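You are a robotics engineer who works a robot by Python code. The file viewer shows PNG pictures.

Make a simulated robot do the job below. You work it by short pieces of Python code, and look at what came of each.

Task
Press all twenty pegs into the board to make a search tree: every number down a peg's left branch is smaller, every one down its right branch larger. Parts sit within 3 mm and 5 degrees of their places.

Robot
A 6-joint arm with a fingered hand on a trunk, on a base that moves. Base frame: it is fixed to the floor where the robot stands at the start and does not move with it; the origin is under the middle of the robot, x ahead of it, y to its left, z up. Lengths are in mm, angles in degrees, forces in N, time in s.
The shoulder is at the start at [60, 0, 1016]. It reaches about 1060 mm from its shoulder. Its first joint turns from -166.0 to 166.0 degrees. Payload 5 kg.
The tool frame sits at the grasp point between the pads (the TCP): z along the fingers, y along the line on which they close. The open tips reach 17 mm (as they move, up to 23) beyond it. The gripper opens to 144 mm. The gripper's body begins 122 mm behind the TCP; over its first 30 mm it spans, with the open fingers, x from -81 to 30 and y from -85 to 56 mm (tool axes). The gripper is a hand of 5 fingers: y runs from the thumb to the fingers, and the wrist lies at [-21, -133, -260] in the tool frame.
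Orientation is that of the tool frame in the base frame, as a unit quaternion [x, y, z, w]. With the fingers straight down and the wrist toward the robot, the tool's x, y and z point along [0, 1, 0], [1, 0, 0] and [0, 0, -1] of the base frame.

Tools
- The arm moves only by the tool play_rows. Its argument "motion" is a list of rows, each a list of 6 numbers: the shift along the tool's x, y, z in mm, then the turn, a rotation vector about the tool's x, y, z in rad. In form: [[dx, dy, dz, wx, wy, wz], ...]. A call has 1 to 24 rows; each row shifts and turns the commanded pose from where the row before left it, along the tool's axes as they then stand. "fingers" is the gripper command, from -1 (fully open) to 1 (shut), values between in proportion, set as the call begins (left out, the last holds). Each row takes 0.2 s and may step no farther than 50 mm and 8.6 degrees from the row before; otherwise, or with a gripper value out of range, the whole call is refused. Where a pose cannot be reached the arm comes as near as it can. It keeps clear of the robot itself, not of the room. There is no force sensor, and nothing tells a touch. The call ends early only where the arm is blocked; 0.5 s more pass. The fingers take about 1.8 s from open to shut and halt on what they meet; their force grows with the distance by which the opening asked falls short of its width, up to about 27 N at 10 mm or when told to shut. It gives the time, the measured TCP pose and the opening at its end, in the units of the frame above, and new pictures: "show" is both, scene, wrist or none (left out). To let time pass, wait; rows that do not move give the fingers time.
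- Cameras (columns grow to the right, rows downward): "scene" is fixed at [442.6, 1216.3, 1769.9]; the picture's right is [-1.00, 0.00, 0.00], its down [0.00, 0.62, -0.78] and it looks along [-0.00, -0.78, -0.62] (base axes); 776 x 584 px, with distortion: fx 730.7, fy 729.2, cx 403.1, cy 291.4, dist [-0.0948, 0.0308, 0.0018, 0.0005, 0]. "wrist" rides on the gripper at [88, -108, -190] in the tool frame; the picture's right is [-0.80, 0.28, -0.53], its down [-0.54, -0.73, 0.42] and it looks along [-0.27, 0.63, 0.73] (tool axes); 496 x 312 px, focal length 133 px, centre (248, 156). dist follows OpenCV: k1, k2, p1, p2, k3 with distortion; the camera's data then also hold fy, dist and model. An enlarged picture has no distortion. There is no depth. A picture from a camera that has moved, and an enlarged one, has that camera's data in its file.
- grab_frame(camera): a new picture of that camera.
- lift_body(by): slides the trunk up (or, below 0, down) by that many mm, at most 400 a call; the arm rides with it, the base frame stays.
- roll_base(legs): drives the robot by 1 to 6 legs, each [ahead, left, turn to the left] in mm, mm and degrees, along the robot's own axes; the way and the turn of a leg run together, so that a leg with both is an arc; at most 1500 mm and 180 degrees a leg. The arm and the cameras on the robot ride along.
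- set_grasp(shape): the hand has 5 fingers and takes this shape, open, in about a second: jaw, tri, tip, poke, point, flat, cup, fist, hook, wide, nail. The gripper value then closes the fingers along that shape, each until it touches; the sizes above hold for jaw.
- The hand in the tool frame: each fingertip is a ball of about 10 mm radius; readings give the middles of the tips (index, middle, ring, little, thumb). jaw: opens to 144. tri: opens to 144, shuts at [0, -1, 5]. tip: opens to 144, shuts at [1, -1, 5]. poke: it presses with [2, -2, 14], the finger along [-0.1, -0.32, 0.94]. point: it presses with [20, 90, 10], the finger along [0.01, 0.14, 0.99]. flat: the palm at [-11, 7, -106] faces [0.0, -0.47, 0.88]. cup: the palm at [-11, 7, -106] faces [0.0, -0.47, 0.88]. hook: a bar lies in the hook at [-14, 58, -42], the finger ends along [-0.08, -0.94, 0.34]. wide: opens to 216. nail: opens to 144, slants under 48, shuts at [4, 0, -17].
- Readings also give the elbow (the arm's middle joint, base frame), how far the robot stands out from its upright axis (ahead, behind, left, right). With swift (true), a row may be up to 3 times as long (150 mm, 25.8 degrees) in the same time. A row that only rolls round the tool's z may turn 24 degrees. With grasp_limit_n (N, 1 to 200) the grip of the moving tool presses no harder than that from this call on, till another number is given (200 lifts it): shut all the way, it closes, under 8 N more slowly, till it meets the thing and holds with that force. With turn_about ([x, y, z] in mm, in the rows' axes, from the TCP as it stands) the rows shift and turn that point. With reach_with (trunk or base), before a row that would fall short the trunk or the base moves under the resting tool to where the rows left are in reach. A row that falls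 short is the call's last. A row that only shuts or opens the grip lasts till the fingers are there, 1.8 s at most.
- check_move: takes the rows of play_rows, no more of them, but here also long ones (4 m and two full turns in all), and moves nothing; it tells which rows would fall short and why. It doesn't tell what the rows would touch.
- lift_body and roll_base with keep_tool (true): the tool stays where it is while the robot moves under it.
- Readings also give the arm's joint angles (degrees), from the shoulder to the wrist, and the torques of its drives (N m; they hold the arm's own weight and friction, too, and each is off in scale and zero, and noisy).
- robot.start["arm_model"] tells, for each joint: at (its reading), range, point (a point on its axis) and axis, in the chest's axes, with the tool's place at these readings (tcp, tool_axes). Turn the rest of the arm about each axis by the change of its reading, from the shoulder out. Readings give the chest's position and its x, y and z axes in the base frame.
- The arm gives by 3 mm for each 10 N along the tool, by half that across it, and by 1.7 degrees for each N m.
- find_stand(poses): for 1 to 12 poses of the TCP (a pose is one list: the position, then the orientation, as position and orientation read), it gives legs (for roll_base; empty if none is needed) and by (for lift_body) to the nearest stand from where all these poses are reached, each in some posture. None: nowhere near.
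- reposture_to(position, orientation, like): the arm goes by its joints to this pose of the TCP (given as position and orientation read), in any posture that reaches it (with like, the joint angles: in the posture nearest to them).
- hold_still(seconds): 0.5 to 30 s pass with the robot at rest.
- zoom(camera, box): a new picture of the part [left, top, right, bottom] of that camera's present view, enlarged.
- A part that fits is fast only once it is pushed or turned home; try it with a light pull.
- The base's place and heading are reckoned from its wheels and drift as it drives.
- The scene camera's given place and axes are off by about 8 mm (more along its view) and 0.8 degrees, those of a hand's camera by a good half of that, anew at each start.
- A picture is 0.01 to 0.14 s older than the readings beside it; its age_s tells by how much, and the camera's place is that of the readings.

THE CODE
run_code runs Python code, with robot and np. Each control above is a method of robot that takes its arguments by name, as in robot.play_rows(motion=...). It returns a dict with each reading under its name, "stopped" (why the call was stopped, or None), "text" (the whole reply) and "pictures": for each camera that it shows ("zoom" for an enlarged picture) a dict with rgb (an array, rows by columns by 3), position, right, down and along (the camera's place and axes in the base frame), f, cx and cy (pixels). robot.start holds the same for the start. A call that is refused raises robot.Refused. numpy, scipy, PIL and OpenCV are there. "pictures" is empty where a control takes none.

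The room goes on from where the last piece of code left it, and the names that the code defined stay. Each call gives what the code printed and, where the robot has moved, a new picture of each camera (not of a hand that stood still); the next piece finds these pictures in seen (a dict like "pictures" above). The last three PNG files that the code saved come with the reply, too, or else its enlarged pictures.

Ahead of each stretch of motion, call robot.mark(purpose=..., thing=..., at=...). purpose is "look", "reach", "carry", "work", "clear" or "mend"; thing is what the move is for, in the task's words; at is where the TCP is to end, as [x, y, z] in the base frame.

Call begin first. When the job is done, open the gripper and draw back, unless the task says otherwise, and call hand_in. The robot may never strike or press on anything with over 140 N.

Request:
begin()

```text
The code runs in /workdir/runs/start0.
time_s: 0.0
position: [520.3, 140.7, 1205.1]
orientation: [0.707, 0.707, 0.0, 0.0]
opening: 143.7
shape: jaw
fingertips: [[8.6, 80.3, 4.4], [-16.1, 81.8, 6.1], [-38.9, 83.4, 0.3], [-60.8, 79.9, -26.1], [0.3, -82.9, 3.3]]
joint angles: [-19.8, -14.9, 0.0, 96.5, -34.2, 75.1, 1.0]
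joint torques: [-1.07, -13.98, 0.71, -18.29, -0.82, -2.02, 0.16]
elbow: [9.8, -19.2, 1367.3]
trunk travel left (down, up): [-425.0, 165.0]
robot x, y, heading: [1.2, 1.9, 0.1]
stands out: [628.0, 319.0, 319.0, 319.0]
chest position: [0.7, -0.1, 1015.7]
chest axes: [[1.0, 0.0, -0.0004], [0.0, 1.0, -0.0007], [0.0004, 0.0007, 1.0]]
at 0 s; pictures: scene, wrist
```

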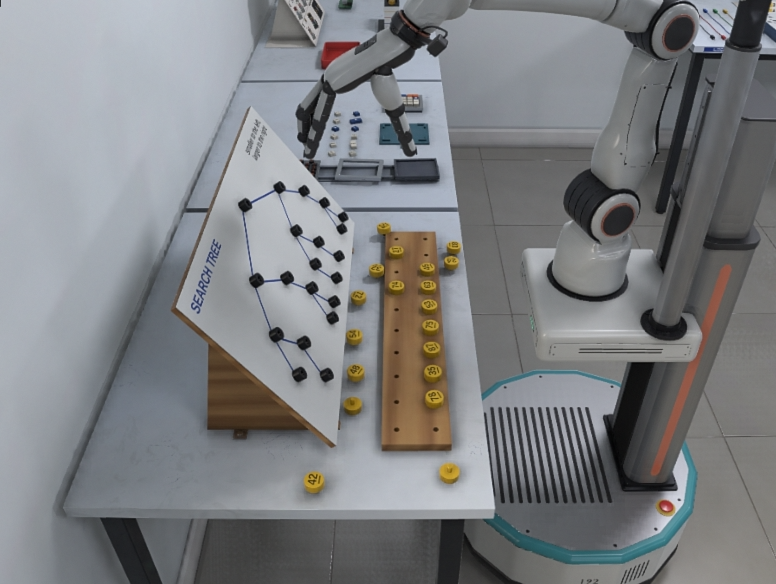

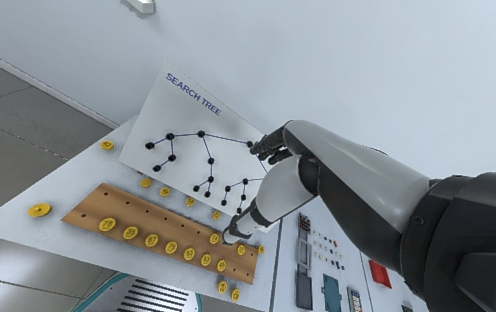

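```python
import json
print({k:v for k,v in robot.start.items() if k not in('pictures','text')})
for k,v in robot.start['pictures'].items(): print(k,{a:b for a,b in v.items() if a!='rgb'})
z1=robot.zoom(camera='scene',box=[335,210,475,315])
z2=robot.zoom(camera='scene',box=[335,310,475,415])
z3=robot.zoom(camera='scene',box=[290,380,480,520])
print({a:b for a,b in z1['pictures']['zoom'].items() if a!='rgb'}, z1['pictures']['zoom']['rgb'].shape)
print(z1['text'])
```

```text
{'stopped': None, 'time_s': 0.0, 'position': [520.3, 140.7, 1205.1], 'orientation': [0.707, 0.707, 0.0, 0.0], 'opening': 143.7, 'shape': 'jaw', 'fingertips': [[8.6, 80.3, 4.4], [-16.1, 81.8, 6.1], [-38.9, 83.4, 0.3], [-60.8, 79.9, -26.1], [0.3, -82.9, 3.3]], 'joint angles': [-19.8, -14.9, 0.0, 96.5, -34.2, 75.1, 1.0], 'joint torques': [-1.07, -13.98, 0.71, -18.29, -0.82, -2.02, 0.16], 'elbow': [9.8, -19.2, 1367.3], 'trunk travel left (down, up)': [-425.0, 165.0], 'robot x, y, heading': [1.2, 1.9, 0.1], 'stands out': [628.0, 319.0, 319.0, 319.0], 'chest position': [0.7, -0.1, 1015.7], 'chest axes': [[1.0, 0.0, -0.0004], [0.0, 1.0, -0.0007], [0.0004, 0.0007, 1.0]], 'arm_model': {'at': [-19.82, -14.89, 0.0, 96.49, -34.17, 75.06, 0.96], 'range': [[-164.0, 164.0], [-84.0, 118.0], [0.0, 0.0], [2.0, 147.0], [-164.0, 164.0], [-164.0, 164.0], [-172.0, 172.0]], 'point': [[59.7, -0.6, -171.4], [59.6, -0.7, 0.3], [33.9, -10.0, 102.8], [9.5, -18.9, 352.1], [126.3, 23.2, 410.1], [386.0, 116.7, 451.0], [428.1, 116.8, 395.1]], 'axis': [[0.0004, 0.0007, -1.0], [-0.3391, 0.9407, 0.0005], [0.0, 0.0, 0.0], [-0.3391, 0.9407, 0.0005], [0.9306, 0.3354, 0.1466], [0.2895, 0.8662, -0.4074], [0.6021, 0.0007, -0.7984]], 'slides': [False, False, False, False, False, False, False], 'tcp': [519.4, 138.3, 190.9], 'tool_axes': [[-0.0001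, 1.0, 0.0008], [1.0, 0.0001, 0.0004], [0.0004, 0.0008, -1.0]]}}
scene {'position': array([ 442.6, 1216.3, 1769.9]), 'right': array([-1.    ,  0.0034,  0.    ]), 'down': array([ 0.0021,  0.6203, -0.7843]), 'along': array([-0.0026, -0.7843, -0.6203]), 'f': 730.7, 'cx': 403.1, 'cy': 291.4, 'fy': 729.2, 'dist': array([-0.0948,  0.0308,  0.0018,  0.0005,  0.    ]), 'model': 'radial', 'age_s': 0.036}
wrist {'position': array([ 411.9,  225. , 1394.6]), 'right': array([ 0.2843, -0.7959,  0.5346]), 'down': array([-0.7257, -0.543 , -0.4224]), 'along': array([ 0.6266, -0.2678, -0.7319]), 'f': 133.1, 'cx': 248.0, 'cy': 156.0, 'age_s': 0.032}
{'position': array([ 442.6, 1216.3, 1769.9]), 'right': array([-1.    ,  0.0034,  0.    ]), 'down': array([ 0.0021,  0.6203, -0.7843]), 'along': array([-0.0026, -0.7843, -0.6203]), 'f': 4040.6, 'cx': 377.3, 'cy': 452.5, 'age_s': 0.036} (584, 776, 3)
5.53 times; it has an f, cx and cy of its own
at 0 s; pictures: 002_zoom.png, 003_zoom.png, 004_zoom.png
```

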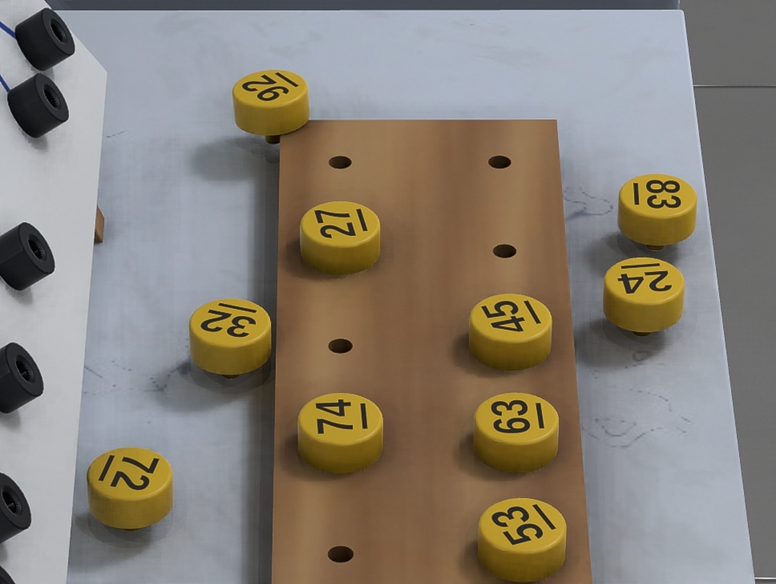

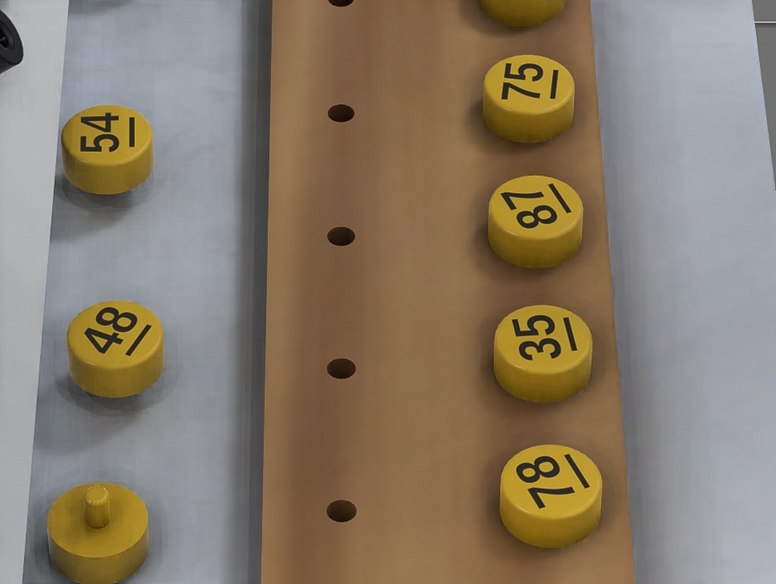

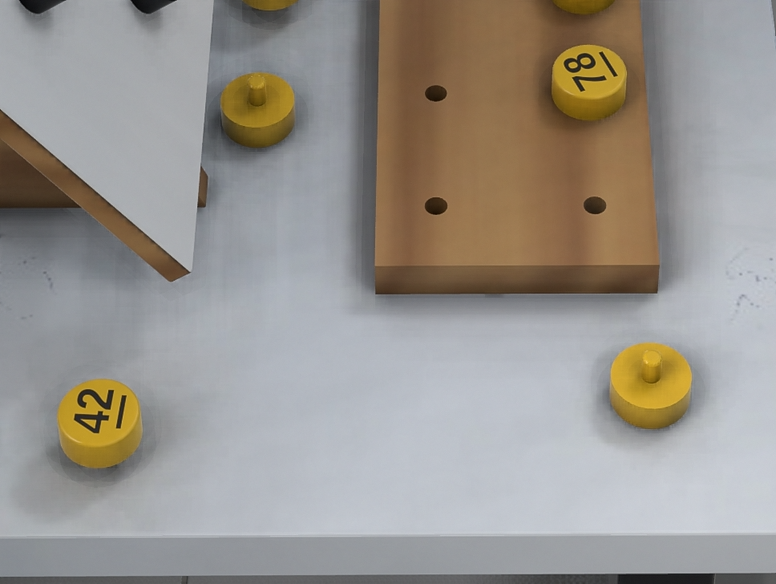

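```python
z1=robot.zoom(camera='scene',box=[220,160,380,280])
z2=robot.zoom(camera='scene',box=[220,260,400,395])
z3=robot.zoom(camera='wrist',box=[20,110,290,312])
```

```text
at 0 s; pictures: 005_zoom.png, 006_zoom.png, 007_zoom.png
```

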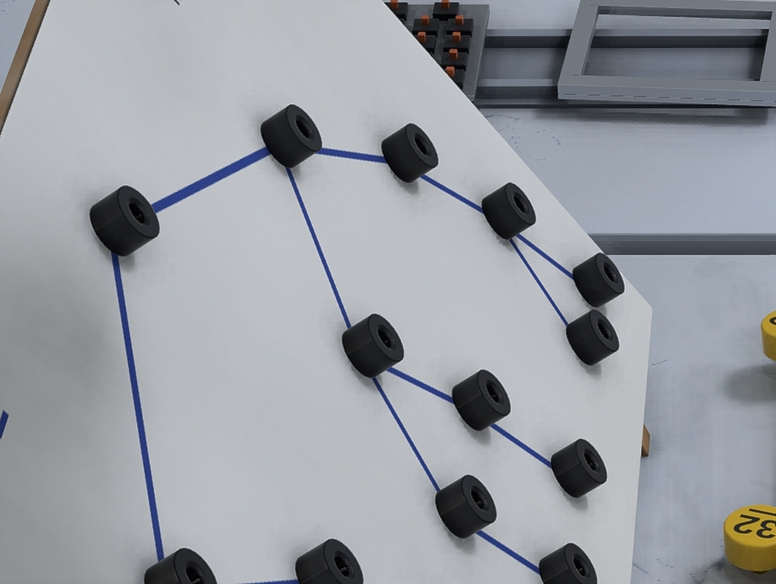

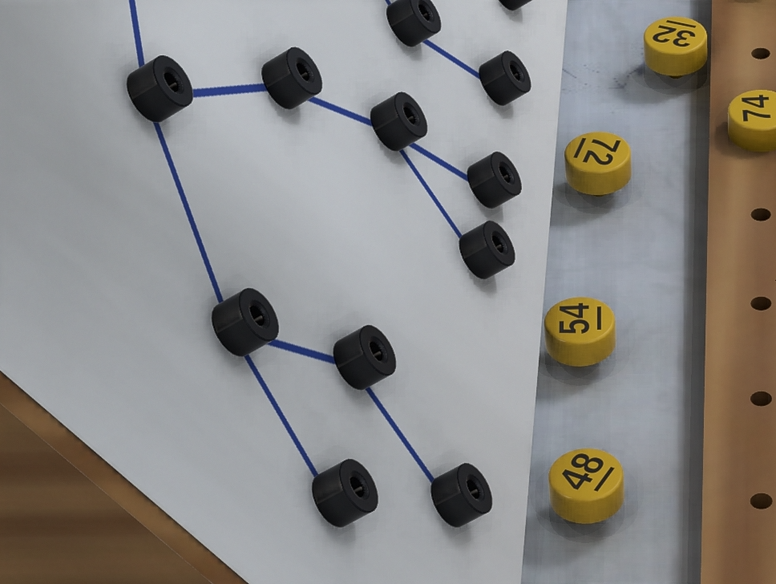

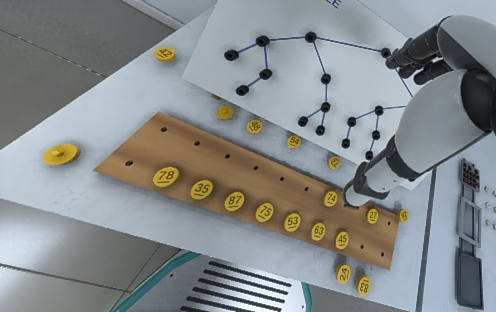

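```python
z1=robot.zoom(camera='scene',box=[60,300,360,525])
z2=robot.zoom(camera='scene',box=[170,80,470,300])
z3=robot.zoom(camera='wrist',box=[190,180,320,270])
```

```text
at 0 s; pictures: 008_zoom.png, 009_zoom.png, 010_zoom.png
```

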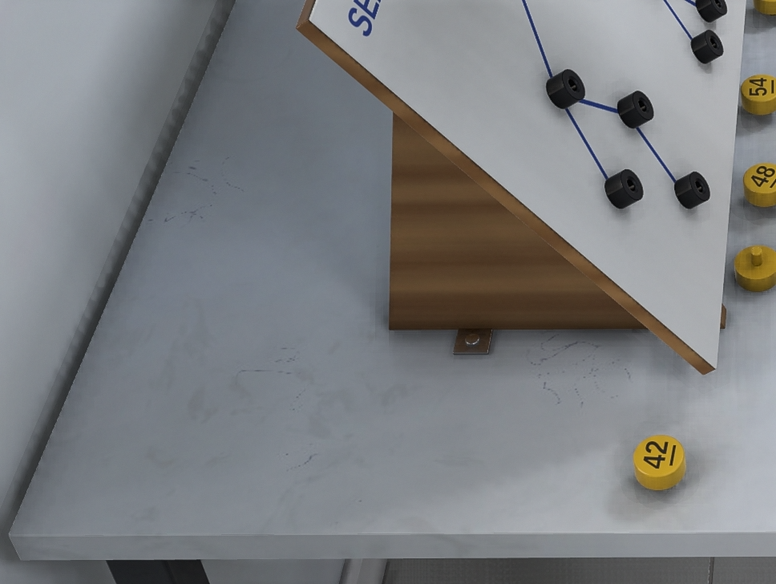

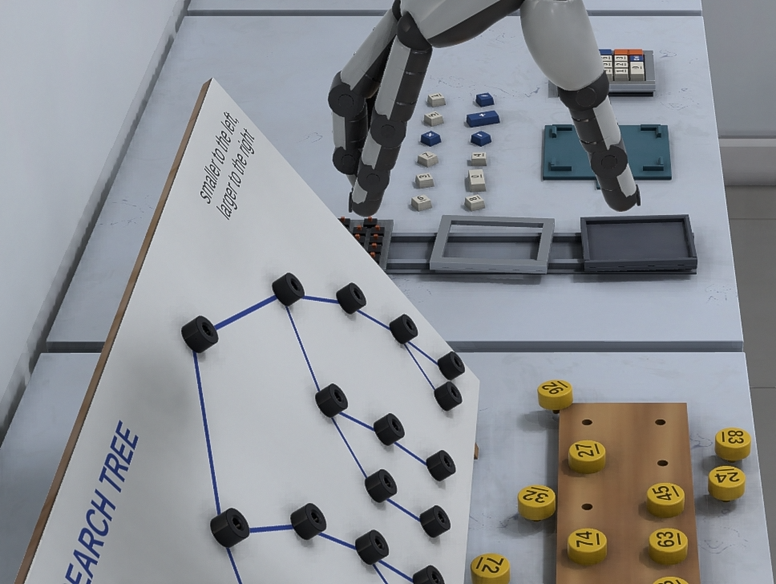

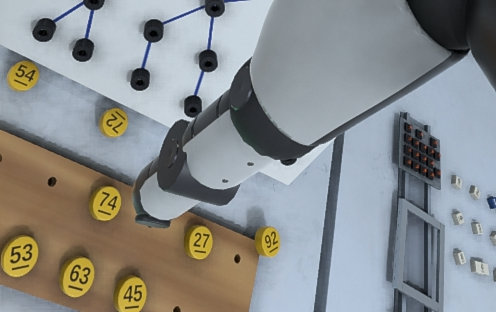

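```python
from PIL import Image
def zz(cam,box,name=None,up=1):
    r=robot.zoom(camera=cam,box=[int(b) for b in box]); p=r['pictures']['zoom']
    return p
def save(img,name,box=None,up=1,gamma=1):
    im=img
    if gamma!=1: im=(255*(im/255.)**gamma).astype(np.uint8)
    I=Image.fromarray(im)
    if box: I=I.crop(box)
    if up!=1: I=I.resize((int(I.width*up),int(I.height*up)),Image.BICUBIC)
    I.save(name)
p=zz('scene',[240,300,370,398]); save(p['rgb'],'a.png',box=(150,120,600,520),up=2,gamma=0.5)
p=zz('scene',[385,425,515,523]); save(p['rgb'],'b.png',box=(280,190,480,380),up=4)
p=zz('scene',[290,356,420,454]); save(p['rgb'],'c.png',box=(280,190,480,380),up=4)
print(p['f'],p['cx'],p['cy'])
```

```text
4302.3 673.0 -381.5
at 0 s; pictures: a.png, b.png, c.png
```

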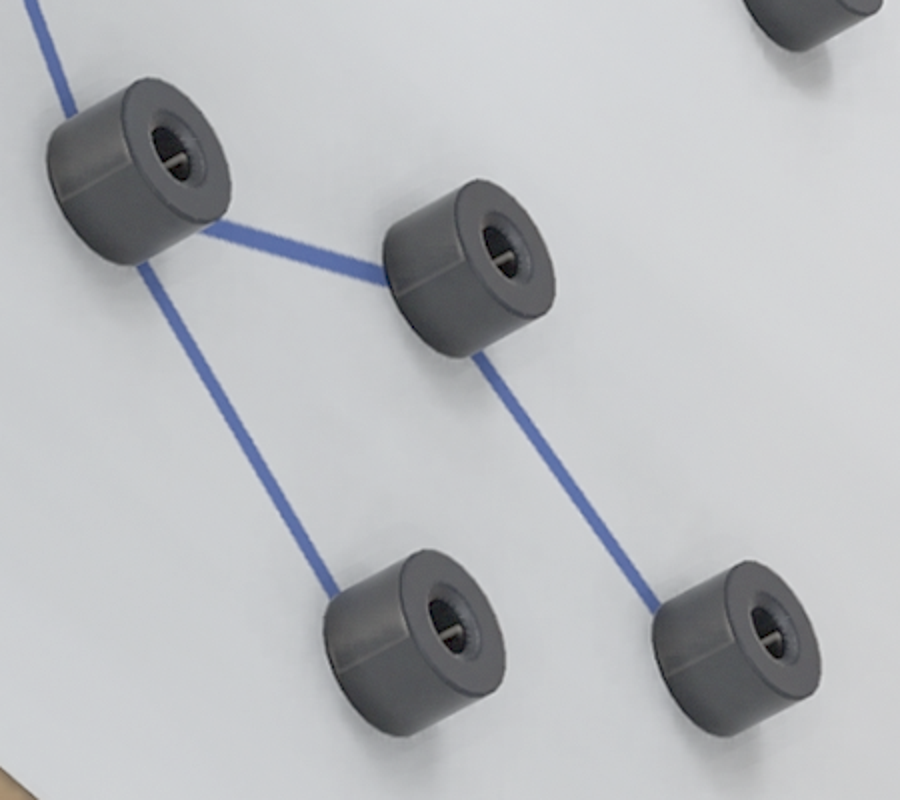

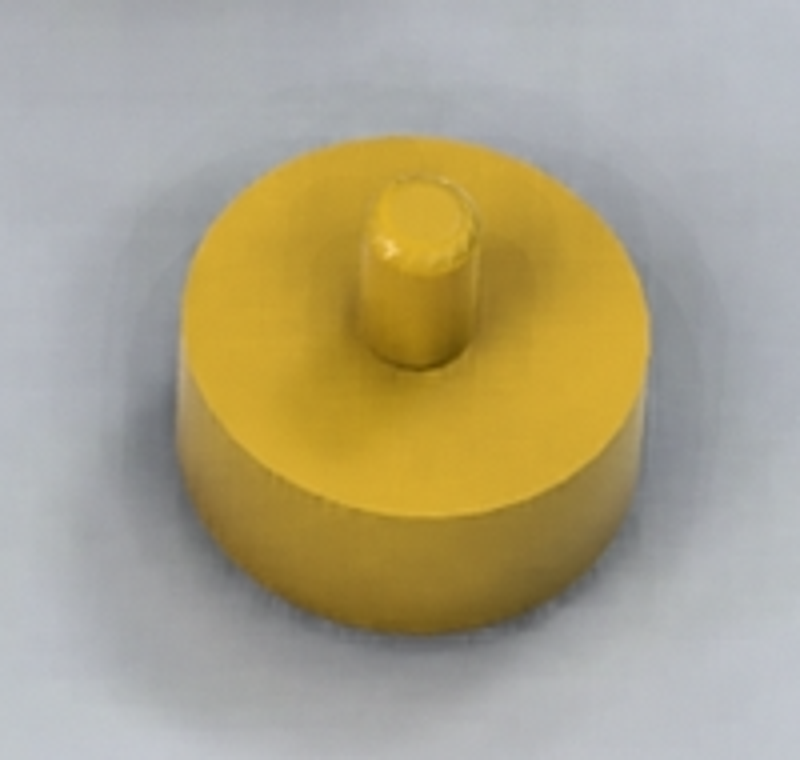

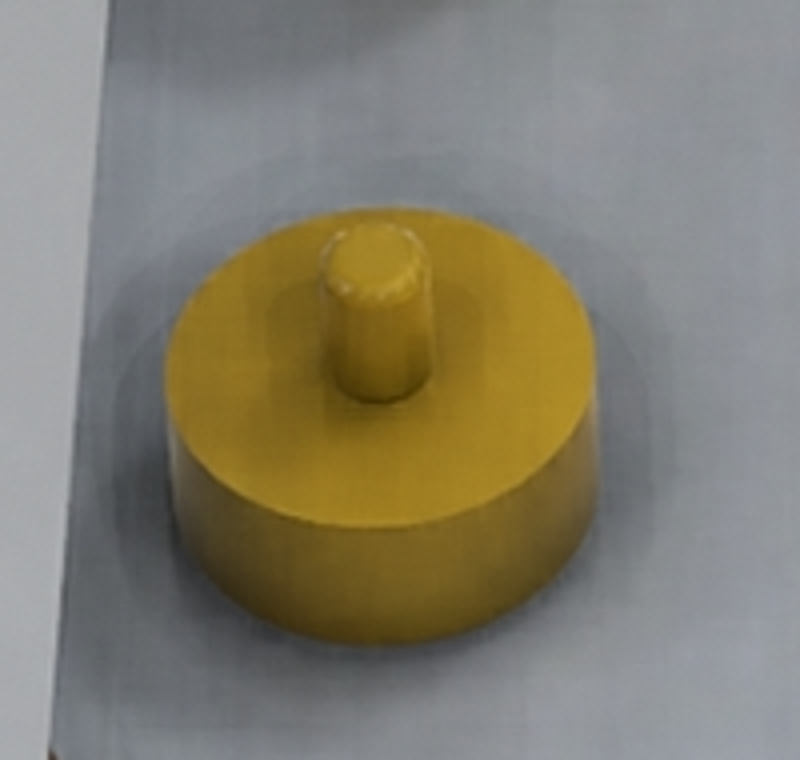

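```python
import cv2
from scipy.spatial.transform import Rotation as Rot
from scipy.optimize import least_squares
np.set_printoptions(precision=2,suppress=True,linewidth=160)
def camR(p):
    M=np.stack([p['right'],p['down'],p['along']],1); U,_,Vt=np.linalg.svd(M); return U@Vt
def norm_uv(p,uv):
    uv=np.array(uv,float).reshape(-1,2)
    if 'dist' in p:
        K=np.array([[p['f'],0,p['cx']],[0,p['fy'],p['cy']],[0,0,1]])
        return cv2.undistortPoints(uv.reshape(-1,1,2),K,np.array(p['dist'])).reshape(-1,2)
    return (uv-[p['cx'],p['cy']])/p['f']
def ray(p,uv):
    n=norm_uv(p,uv)[0]; d=camR(p)@np.array([n[0],n[1],1]); return np.array(p['position'],float),d/np.linalg.norm(d)
def tri(rays):
    A=np.zeros((3,3));b=np.zeros(3)
    for o,d in rays:
        M=np.eye(3)-np.outer(d,d);A+=M;b+=M@o
    X=np.linalg.solve(A,b)
    return X,[np.linalg.norm(np.cross(X-o,d)) for o,d in rays]
S0=robot.start['pictures']['scene'];W0=robot.start['pictures']['wrist']
for n,a,b in [('42',(314,479),(108,145)),('78',(434,396),(107,223)),('35',(433,371),(130,233)),('45',(427,267),(206,260)),('27',(396,249),(241,250)),('83',(454,245),(236,293)),('54',(354,335),(190,201)),('root',(247,204),(250,145)),('L',(258,279),(201,134)),('LL',(278,334),(170,137)),('LLL',(301,374),(149,146)),('LLRL',(329,374),(156,168))]:
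    X,e=tri([ray(S0,a),ray(W0,b)]);print(n,X,np.round(e,1))
```

```text
42 [583.43 501.39 827.91] [2.7 2.7]
78 [391.64 335.75 841.35] [5.6 5.6]
35 [390.02 272.42 839.74] [4.5 4.5]
45 [395.69  51.65 910.46] [4.3 4.3]
27 [457.65 -80.87 862.16] [4.1 4.1]
83 [ 335.52 -116.81  845.6 ] [10.3 10.3]
54 [536.68 173.22 840.13] [3.9 3.9]
root [ 710.94  123.12 1099.56] [2.4 2.4]
L [ 677.09  267.17 1045.76] [0.3 0.3]
LL [642.12 338.62 989.6 ] [1.3 1.3]
LLL [605.81 377.07 937.34] [1.6 1.6]
LLRL [569.42 328.63 890.01] [3.8 3.8]
at 0 s; pictures: none, as the robot has not moved
```

```python
def mosaic(cam,box,F=None):
    W,H=(776,584) if cam=='scene' else (496,312)
    tw,th=(130,98) if cam=='scene' else (84,53)
    ov=8 if cam=='scene' else 4
    if F is None: F=4300. if cam=='scene' else 786.
    nx=max(1,int(np.ceil((box[2]-box[0]-ov)/(tw-ov))));ny=max(1,int(np.ceil((box[3]-box[1]-ov)/(th-ov))))
    xs=np.linspace(box[0],max(box[0],box[2]-tw),nx) ;ys=np.linspace(box[1],max(box[1],box[3]-th),ny)
    T=[]
    for y in ys:
        for x in xs:
            x0=int(min(max(0,round(x)),W-tw));y0=int(min(max(0,round(y)),H-th))
            T.append(zz(cam,[x0,y0,x0+tw,y0+th]))
    lo=np.min([[-t['cx']/t['f'],-t['cy']/t['f']] for t in T],0);hi=np.max([[(W-t['cx'])/t['f'],(H-t['cy'])/t['f']] for t in T],0)
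    cx,cy=np.round(-lo*F);w,h=np.ceil((hi-lo)*F).astype(int)
    acc=np.zeros((h,w,3),np.float32);wt=np.zeros((h,w),np.float32)
    yy,xx=np.mgrid[:H,:W];w0=(np.minimum(np.minimum(xx+1,W-xx),np.minimum(yy+1,H-yy)).clip(0,30)/30.).astype(np.float32)**2
    for t in T:
        s=F/t['f'];M=np.array([[s,0,cx-s*t['cx']],[0,s,cy-s*t['cy']]])
        ww=cv2.warpAffine(w0,M,(int(w),int(h)))
        acc+=cv2.warpAffine(t['rgb'].astype(np.float32),M,(int(w),int(h)),flags=cv2.INTER_CUBIC,borderMode=cv2.BORDER_REPLICATE)*ww[...,None];wt+=ww
    out={k:T[0][k] for k in('position','right','down','along')}
    out.update(rgb=(acc/np.maximum(wt,1e-6)[...,None]).clip(0,255).astype(np.uint8),f=F,cx=cx,cy=cy)
    return out
import time
t=time.time();MS0=mosaic('scene',[165,95,500,520]);print(time.time()-t,MS0['rgb'].shape)
t=time.time();MW0=mosaic('wrist',[10,50,300,312]);print(time.time()-t,MW0['rgb'].shape)
save(MS0['rgb'],'a.png',up=0.6);save(MW0['rgb'],'b.png',up=0.8)
```

```text
29.786650896072388 (2552, 2012, 3)
17.601008653640747 (1548, 1715, 3)
at 0 s; pictures: a.png, b.png
```

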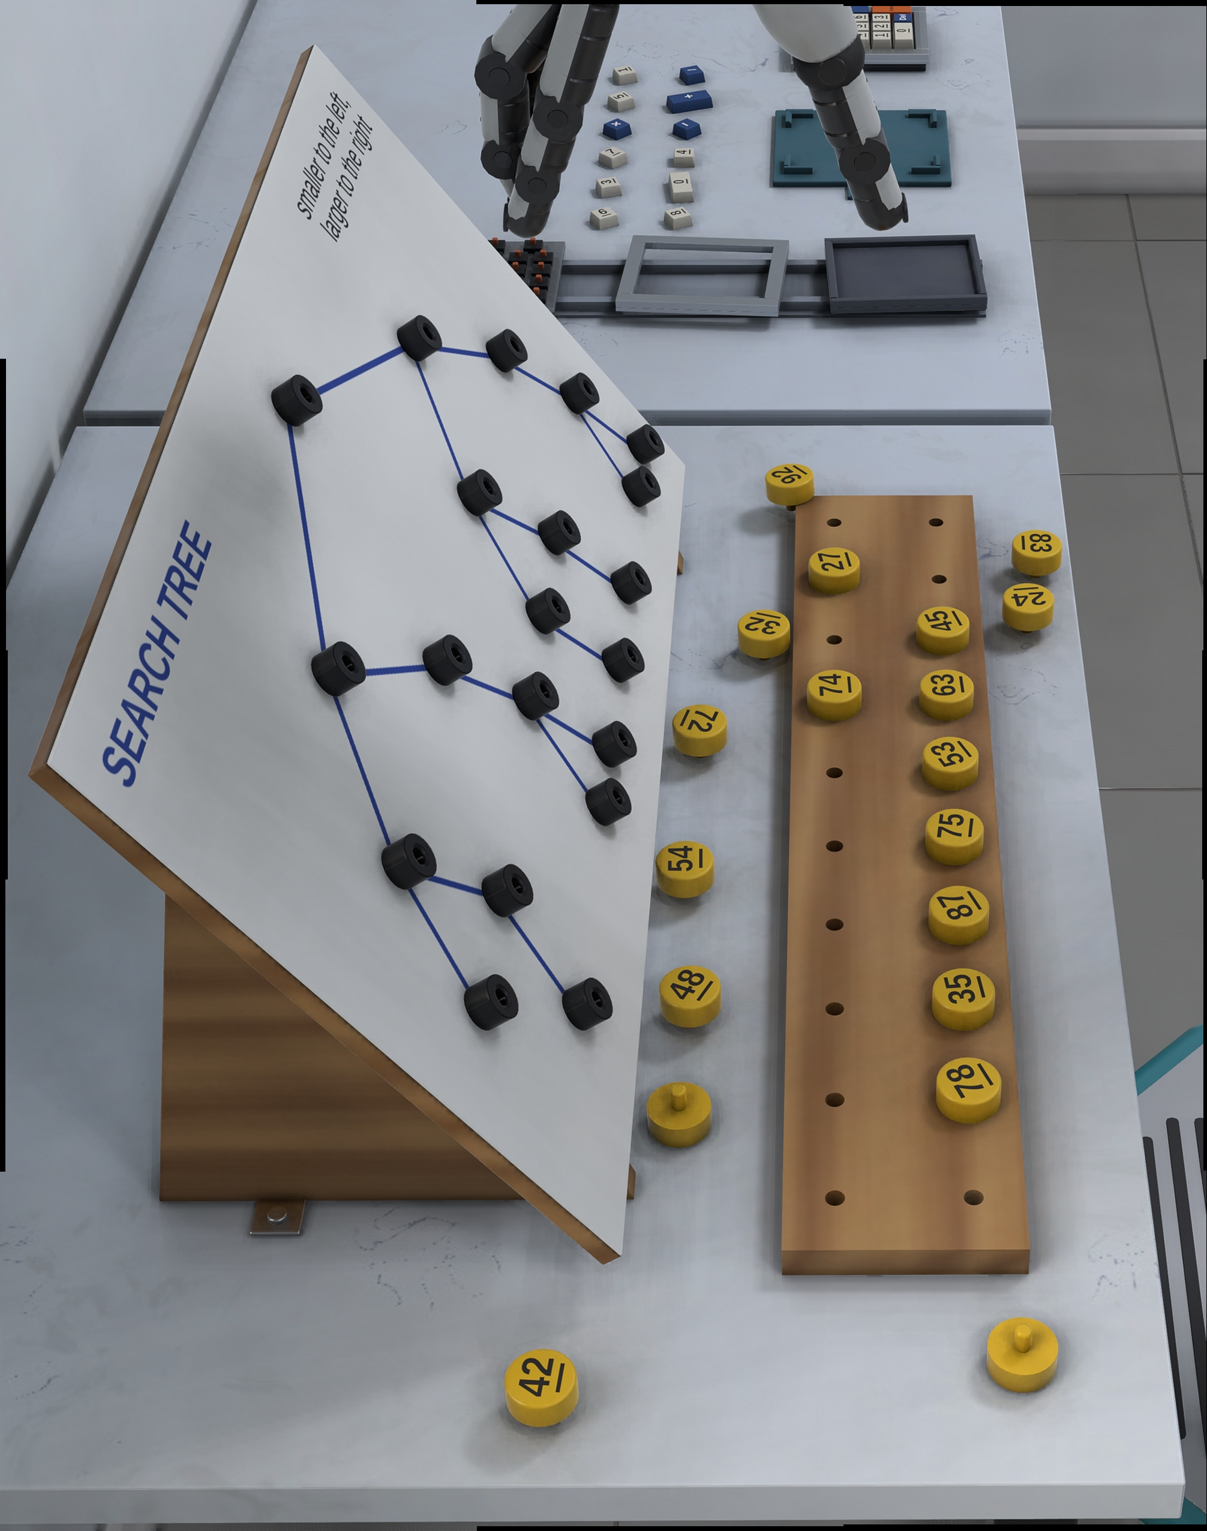

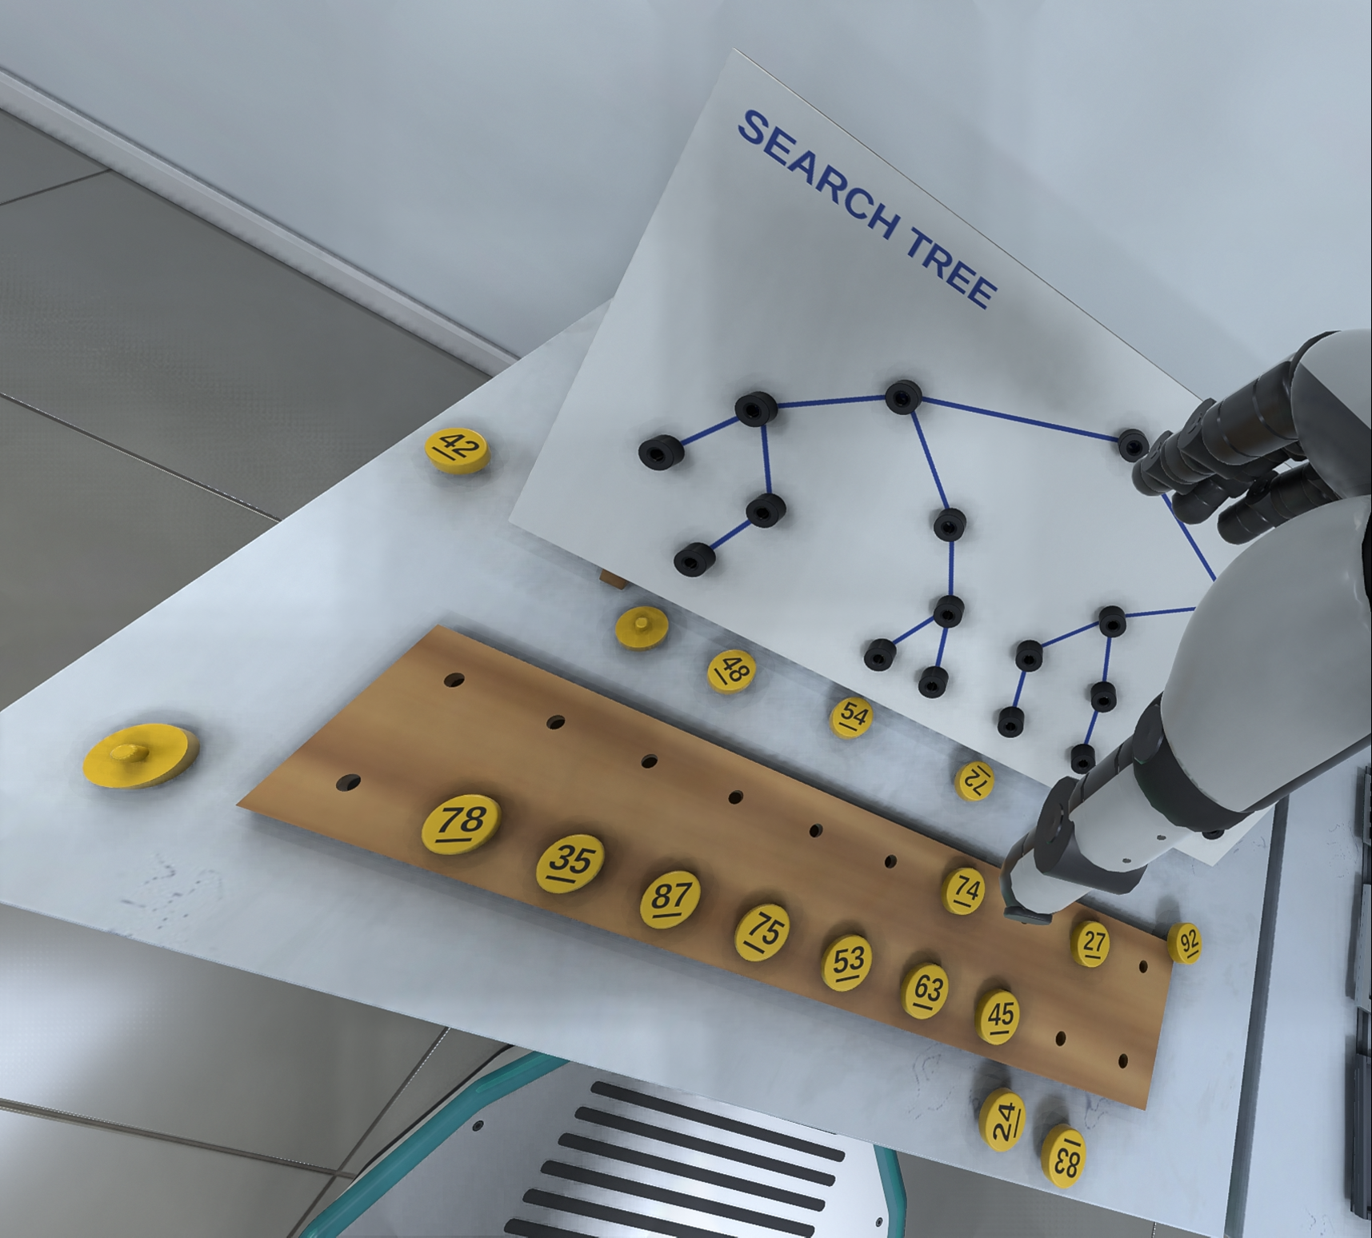

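```python
from scipy import ndimage as ndi
def blob_dark(M,uv,r=22):
    x,y=int(uv[0]),int(uv[1]);g=M['rgb'][y-r:y+r+1,x-r:x+r+1].astype(float)[...,0]
    bg=np.median(np.r_[g[0],g[-1],g[:,0],g[:,-1]]);m=g<bg*0.72
    l,n=ndi.label(m);k=np.argmax(ndi.sum(m,l,range(1,n+1)))+1;m=ndi.binary_fill_holes(l==k)
    c=ndi.center_of_mass(m);return np.array([x-r+c[1],y-r+c[0]])
hs={'hA0':(834,522),'hA2':(834,639),'hA4':(834,773),'hA5':(834,846),'hA6':(834,924),'hA7':(834,1009),'hA8':(834,1099),'hA9':(835,1198),'hB0':(936,522),'hB1':(939,579),'hB9':(973,1197)}
hw={'hA0':(1143,966),'hA4':(890,861),'hA5':(816,830),'hA6':(736,797),'hA7':(649,761),'hA8':(556,722),'hA9':(454,680),'hB0':(1122,1061),'hB1':(1060,1038),'hB9':(348,782)}
oS={k:blob_dark(MS0,np.array(v)/0.6,26) for k,v in hs.items()}
oW={k:blob_dark(MW0,np.array(v)/0.8,24) for k,v in hw.items()}
for k in oW:
    X,e=tri([ray(MS0,oS[k]),ray(MW0,oW[k])]);print(k,oS[k],oW[k],X,np.round(e,1))
def crops(M,pts,r=30,up=5,gamma=1,name='a.png',nc=5,marks=None):
    ims=[]
    for i,p in enumerate(pts):
        x,y=int(round(p[0])),int(round(p[1]))
        im=cv2.getRectSubPix(M['rgb'],(2*r+1,2*r+1),(x,y)); im=(255*(im/255.)**gamma).astype(np.uint8)
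        im=cv2.resize(im,None,fx=up,fy=up,interpolation=cv2.INTER_CUBIC)
        c=(np.array(p)-[x-r,y-r]+0.5)*up-0.5
        cv2.drawMarker(im,(int(round(c[0])),int(round(c[1]))),(255,0,0),cv2.MARKER_CROSS,9,1)
        if marks is not None:
            for q in marks[i]:
                c=(np.array(q)-[x-r,y-r]+0.5)*up-0.5
                cv2.circle(im,(int(round(c[0])),int(round(c[1]))),1,(255,0,0),-1)
        ims.append(im)
    while len(ims)%nc: ims.append(np.zeros_like(ims[0]))
    Image.fromarray(np.vstack([np.hstack(ims[i:i+nc]) for i in range(0,len(ims),nc)])).save(name)
cS={'bTL':(47,764),'bTR':(315,45),'bBL':(622,1255),'bBR':(685,463),'rNL':(1029,1249),'rFL':(782,1249),'rNR':(972,495)}
cW={'bTL':(735,48),'bBL':(509,521),'bBR':(1213,866),'rNL':(236,804),'rFL':(438,625),'rNR':(1146,1110)}
crops(MS0,[np.array(v)/0.6 for v in cS.values()],r=20,up=6,name='a.png',nc=4)
crops(MW0,[np.array(v)/0.8 for v in cW.values()],r=20,up=6,name='b.png',nc=4)
```

```text
hA0 [1389.92  870.8 ] [1428.69 1208.3 ] [ 458.42 -142.96  846.43] [5.2 5.2]
hA4 [1390.66 1287.78] [1113. 1077.] [456.94  90.31 833.42] [4.8 4.8]
hA5 [1390.82 1410.06] [1019.73 1038.07] [456.55 150.62 831.08] [4.6 4.6]
hA6 [1390.75 1540.85] [919.45 996.36] [456.15 211.41 829.04] [4.4 4.4]
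hA7 [1390.88 1681.43] [811.26 951.34] [455.7  272.68 827.22] [4.2 4.2]
hA8 [1391.06 1832.99] [694.37 902.58] [455.27 334.32 825.53] [4.1 4.1]
hA9 [1391.26 1996.8 ] [567.55 849.67] [454.83 396.31 823.98] [3.9 3.9]
hB0 [1559.87  870.44] [1403.58 1326.35] [ 394.92 -147.1   842.75] [6.6 6.6]
hB1 [1565.09  965.08] [1325.48 1298.26] [394.28 -89.4  839.4 ] [6.4 6.4]
hB9 [1622.37 1995.93] [435.09 978.15] [389.34 395.77 822.9 ] [4.6 4.6]
at 0 s; pictures: a.png, b.png
```

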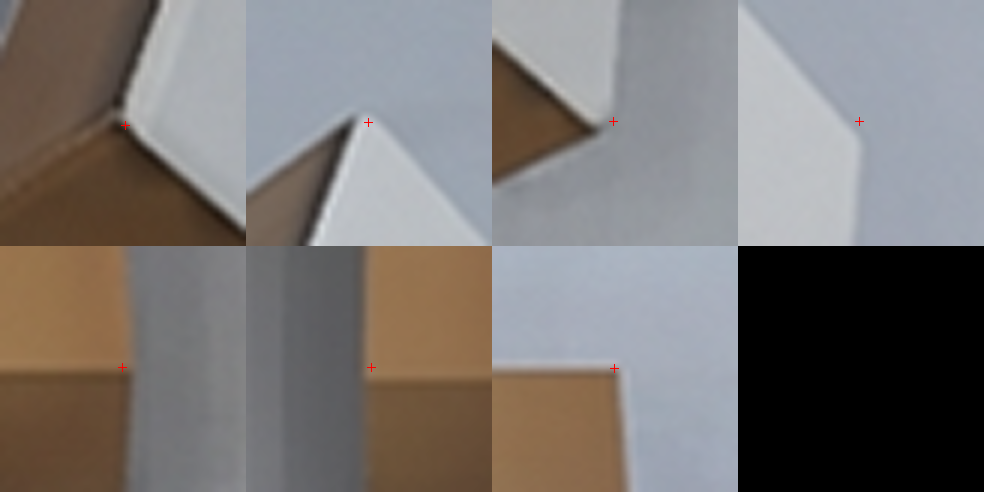

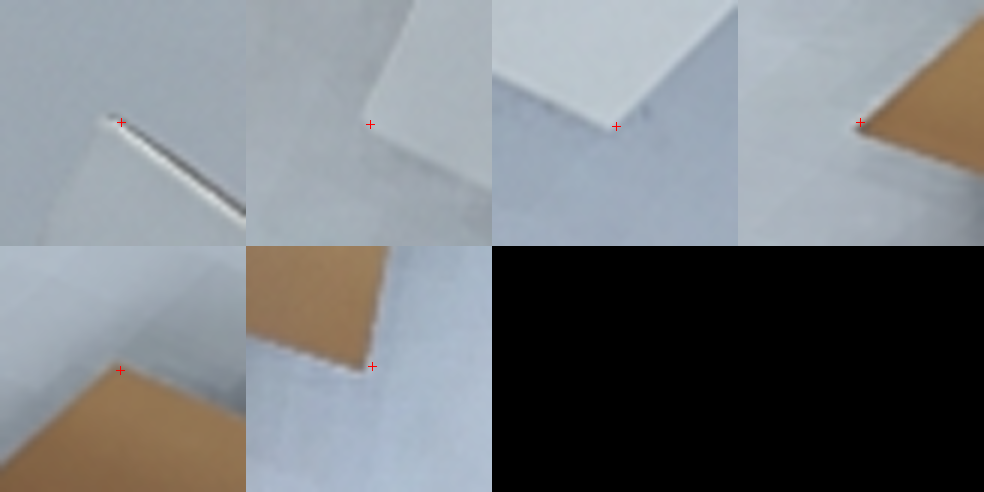

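```python
def Rv(v): return Rot.from_rotvec(v).as_matrix()
def proj(c,X):
    Y=(np.asarray(X,float)-c[0])@c[1]; return Y[...,:2]/Y[...,2:3]*c[2]+c[3]
def cam_of(M,d=np.zeros(6)):
    R=camR(M); return (np.array(M['position'],float)+R@d[:3],R@Rv(np.radians(d[3:])),M['f'],np.array([M['cx'],M['cy']],float))
def cray(c,uv):
    n=(np.array(uv,float)-c[3])/c[2];d=c[1]@np.array([n[0],n[1],1]);return c[0],d/np.linalg.norm(d)
def hit(c,uv,p0,n):
    o,d=cray(c,uv);return o+d*((np.array(p0)-o)@n)/(d@n)
oS.update({'bTL':np.array([78.3,1273]),'bTR':np.array([523.7,73.5]),'bBL':np.array([1036,2092]),'bBR':np.array([1142,774.5]),'rNL':np.array([1716.5,2082.5]),'rFL':np.array([1302.5,2083.5]),'rNR':np.array([1620.7,825])})
oW.update({'bTL':np.array([916,60]),'bBL':np.array([635,651]),'bBR':np.array([1516.2,1082.7]),'rNL':np.array([293.8,1006.3]),'rFL':np.array([547,779.6]),'rNR':np.array([1431.3,1388.3])})
def bframe(yaw,tilt):
    Rz=Rv([0,0,np.radians(yaw)]);t=np.radians(tilt)
    return Rz@np.array([[0,-1,0],[np.cos(t),0,np.sin(t)],[-np.sin(t),0,np.cos(t)]]).T  # right, up, normal
def pts0(x):
    P={};Rz=Rv([0,0,np.radians(x[15])]);o=x[12:15]
    for i in range(10):
        P['hA%d'%i]=o+Rz@[x[17]/2,(i-4.5)*x[16],0];P['hB%d'%i]=o+Rz@[-x[17]/2,(i-4.5)*x[16],0]
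    P['rNL']=o+Rz@[-x[18]/2,x[19]/2,0];P['rFL']=o+Rz@[x[18]/2,x[19]/2,0];P['rNR']=o+Rz@[-x[18]/2,-x[19]/2,0]
    B=bframe(x[23],x[24]);o=x[20:23]
    P['bBL']=o+B@[-x[25]/2,0,0];P['bBR']=o+B@[x[25]/2,0,0];P['bTL']=o+B@[-x[25]/2,x[26],0];P['bTR']=o+B@[x[25]/2,x[26],0]
    return P
def res0(x):
    P=pts0(x);cs=cam_of(MS0,x[:6]);cw=cam_of(MW0,x[6:12])
    r=[(proj(cs,P[k])-v)/(0.4 if k[0]=='h' else 1) for k,v in oS.items()]+[(proj(cw,P[k])-v)/(0.4 if k[0]=='h' else 1) for k,v in oW.items()]
    return np.r_[np.concatenate(r),x[:12]/[5,5,9,.5,.5,.5,3,3,4,.3,.3,.3]]
x0=np.r_[np.zeros(12),423,120,828,0,60,65,110,600,555,100,830,0,55,640,450]
s=least_squares(res0,x0);X0=s.x;print(X0);print(s.fun);print(np.sqrt(np.diag(np.linalg.inv(s.jac.T@s.jac))))
```

```text
[ -3.52   4.58   5.22  -0.22  -0.29  -0.46   0.97   0.53  -3.3    0.11   0.07  -0.   429.49 115.23 814.29   0.77  63.07  66.08 116.03 630.5  560.53 116.48
 828.59   0.78  54.95 659.99 359.18]
[ 0.42 -0.03 -0.31  0.11 -0.28 -0.37 -0.37 -0.51  0.17 -0.04  0.22  0.28  0.16  0.27  0.11  0.06  0.08  0.07  0.18  0.16  0.06 -0.09  0.13  0.17 -0.05  0.17
 -0.37 -0.14 -0.21 -0.15 -0.25 -0.39 -0.26  0.34 -0.1   0.2   0.09 -0.14  0.06 -0.35  0.09 -0.05  0.07 -0.11  0.19 -0.06  0.03  0.15 -0.17  0.41 -0.13 -0.02
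 -0.09 -0.03  0.05 -0.36  0.07 -0.54  0.06  0.68 -0.31  0.73 -0.09 -0.08 -0.15  0.4  -0.03  0.53 -0.7   0.92  0.58 -0.43 -0.58 -0.92  0.32  0.18 -0.82  0.38
  0.24 -0.01]
[3.81 3.46 8.15 0.04 0.17 0.16 2.78 2.87 3.51 0.17 0.12 0.16 3.48 3.6  5.82 0.21 0.53 0.56 1.01 5.3  3.7  3.67 5.75 0.21 0.11 5.59 3.04]
at 0 s; pictures: none, as the robot has not moved
```

```python
def basis(a):
    a=np.array(a,float);a/=np.linalg.norm(a);t=np.array([0,1.,0]) if abs(a[1])<0.9 else np.array([1.,0,0])
    u=np.cross(t,a);u/=np.linalg.norm(u);return np.stack([u,np.cross(a,u),a],1)
TH=np.linspace(0,2*np.pi,360,endpoint=False)
def rev_pts(c,a,prof,th=TH):
    B=basis(a);return np.concatenate([np.array(c)+np.stack([r*np.cos(th),r*np.sin(th),np.full(len(th),z)],1)@B.T for r,z in prof])
def samp(img,P):
    return cv2.remap(img,P[...,0].astype(np.float32),P[...,1].astype(np.float32),cv2.INTER_LINEAR,borderMode=cv2.BORDER_CONSTANT).astype(float)
def hull_samples(uv,n):
    h=cv2.convexHull(uv.astype(np.float32))[:,0].astype(float);c=h.mean(0)
    e=np.roll(h,-1,0)-h;L=np.linalg.norm(e,axis=1);cum=np.r_[0,np.cumsum(L)]
    s=np.linspace(0,cum[-1],n,endpoint=False);i=np.clip(np.searchsorted(cum,s,side='right')-1,0,len(h)-1)
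    p=h[i]+e[i]*((s-cum[i])/np.maximum(L[i],1e-9))[:,None];N=np.stack([e[i,1],-e[i,0]],1)/np.maximum(L[i],1e-9)[:,None]
    N*=np.sign(((p-c)*N).sum(1))[:,None];return p,N
def isyellow(c):
    return (c[...,0]>45)&(c[...,2]<0.47*c[...,1])&(c[...,1]>0.68*c[...,0])&(c[...,1]<1.0*c[...,0])
def isblack(c): return (c.max(-1)<85)&(c[...,2]<c[...,0]+22)
def edges(img,p,N,kind,w=5):
    t=np.arange(-w-4,w+4.01,0.25);C=samp(img,p[:,None]+N[:,None]*t[None,:,None]);out=[];ok=[]
    ins=isyellow(C) if kind=='peg' else isblack(C)
    for i in range(len(p)):
        tr=np.where(ins[i,:-1]&~ins[i,1:])[0];tr=tr[(tr>=14)&(tr<len(t)-16)]
        tr=[j for j in tr if ins[i,j-12:j].mean()>0.7 and not ins[i,j+4:j+14].any()]
        if not len(tr): out.append(p[i]);ok.append(False);continue
        j=min(tr,key=lambda j:abs(t[j]));ci=C[i,j-11:j-5].mean(0);co=C[i,j+8:j+14].mean(0);d=co-ci
        if np.linalg.norm(d)<22 or (kind!='peg' and (co.min()<95 or co[2]>co[0]+30)) or co.max()<1: out.append(p[i]);ok.append(False);continue
        f=(C[i,j-8:j+12]-ci)@d/(d@d);k=np.where((f[:-1]<0.5)&(f[1:]>=0.5))[0]
        if not len(k): out.append(p[i]);ok.append(False);continue
        k=k[np.argmin(abs(k-9))];tt=t[j-8+k]+0.25*(0.5-f[k])/(f[k+1]-f[k]);out.append(p[i]+N[i]*tt);ok.append(True)
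    return np.array(out),np.array(ok)
def supp(uv,N): return (uv@N.T).max(0)
TH2=TH[::4]
def sil_obs(M,c,cen,a,prof,kind,n=60,w=5):
    uv=proj(c,rev_pts(cen,a,prof));p,N=hull_samples(uv,n);e,ok=edges(M['rgb'],p,N,kind,w);return e[ok],N[ok]
def sil_res(c,cen,a,prof,ob):
    e,N=ob;return (e*N).sum(1)-supp(proj(c,rev_pts(cen,a,prof,TH2)),N)
cs=cam_of(MS0,X0[:6]);cw=cam_of(MW0,X0[6:12]);B=bframe(X0[23],X0[24]);bo=X0[20:23]
sockS={'0':(307,394),'L':(349,662),'R':(428,333),'LL':(419,855),'LR':(458,654),'LLL':(501,996),'LLR':(517,884),'LLRL':(597,999),'LRR':(544,689),'LRRL':(618,797),'LRRR':(623,739),'RL':(489,488),'RLL':(557,605),'RLLL':(633,656),'RLR':(568,527),'RLRL':(640,578),'RR':(516,345),'RRR':(588,388),'RRRL':(650,482),'RRRR':(654,438)}
sockW={'0':(1130,444),'L':(901,398),'LL':(753,409),'LR':(948,526),'LLL':(657,454),'LLR':(763,512),'LLRL':(691,561),'LRR':(946,613),'LRRL':(878,657),'LRRR':(931,685),'RL':(1111,623),'RLL':(1028,658),'RLLL':(1009,724),'RLR':(1102,699),'RLRL':(1082,762)}
for k in sockW:
    X,e=tri([cray(cs,np.array(sockS[k])/.6),cray(cw,np.array(sockW[k])/.8)]);print(k,(X-bo)@B,np.round(e,1))
pegS={'92':(790,478),'27':(834,563),'32':(764,626),'74':(834,687),'72':(700,722),'54':(685,860),'48':(690,987),'U1':(679,1105),'42':(541,1377),'U2':(1022,1345),'83':(1037,545),'24':(1028,599),'45':(943,622),'63':(946,686),'53':(950,755),'75':(954,828),'87':(959,905),'35':(963,989),'78':(969,1080)}
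pegW={'92':(1187,941),'27':(1092,943),'74':(965,890),'72':(975,780),'54':(852,716),'48':(731,669),'U1':(641,625),'42':(455,447),'U2':(135,755),'83':(1065,1159),'24':(1003,1122),'45':(999,1017),'63':(926,992),'53':(848,963),'75':(762,933),'87':(669,899),'35':(569,863),'78':(459,824)}
PG={}
for k in pegW:
    X,e=tri([cray(cs,np.array(pegS[k])/.6),cray(cw,np.array(pegW[k])/.8)]);print(k,X,np.round(e,1));PG[k]=X
```

```text
0 [ -5.08 306.11  17.44] [0.3 0.3]
L [-151.02  241.18   14.97] [0. 0.]
LL [-225.98  177.64   14.21] [0.5 0.5]
LR [-76.85 177.69  15.34] [0.5 0.5]
LLL [-263.16  113.16   13.82] [0.2 0.2]
LLR [-188.26  113.48   14.09] [0.3 0.3]
LLRL [-212.69   49.38   13.57] [0.7 0.7]
LRR [-40.26 114.78  15.58] [0. 0.]
LRRL [-63.23  49.54  14.18] [0.8 0.8]
LRRR [-15.49  49.71  14.47] [0.3 0.3]
RL [ 71.44 177.83  15.52] [0.6 0.6]
RLL [ 34.99 114.23  15.26] [0.5 0.5]
RLLL [58.09 50.13 15.19] [1. 1.]
RLR [108.52 114.67  15.94] [0.3 0.3]
RLRL [133.67  49.91  14.96] [0.6 0.6]
92 [ 496.27 -200.11  827.61] [0.7 0.7]
27 [ 465.64 -102.85  828.43] [0.1 0.1]
74 [464.03  21.99 827.78] [0.1 0.1]
72 [541.23  49.23 822.65] [0.2 0.2]
54 [543.26 168.41 822.25] [0.1 0.1]
48 [534.97 266.27 822.45] [0. 0.]
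U1 [537.01 337.99 811.69] [0.3 0.3]
42 [586.67 509.6  822.1 ] [0.3 0.3]
U2 [372.75 481.84 810.83] [0.3 0.3]
83 [ 336.49 -132.27  822.5 ] [0.4 0.4]
24 [344.92 -73.46 822.92] [0.4 0.4]
45 [398.63 -41.3  828.72] [0. 0.]
63 [397.61  20.93 828.15] [0.5 0.5]
53 [396.95  83.28 827.13] [0.1 0.1]
75 [395.92 146.7  827.52] [0.4 0.4]
87 [395.11 210.32 829.06] [0.1 0.1]
35 [394.46 272.82 828.71] [0.3 0.3]
78 [393.27 335.63 828.3 ] [0.2 0.2]
at 0 s; pictures: none, as the robot has not moved
```

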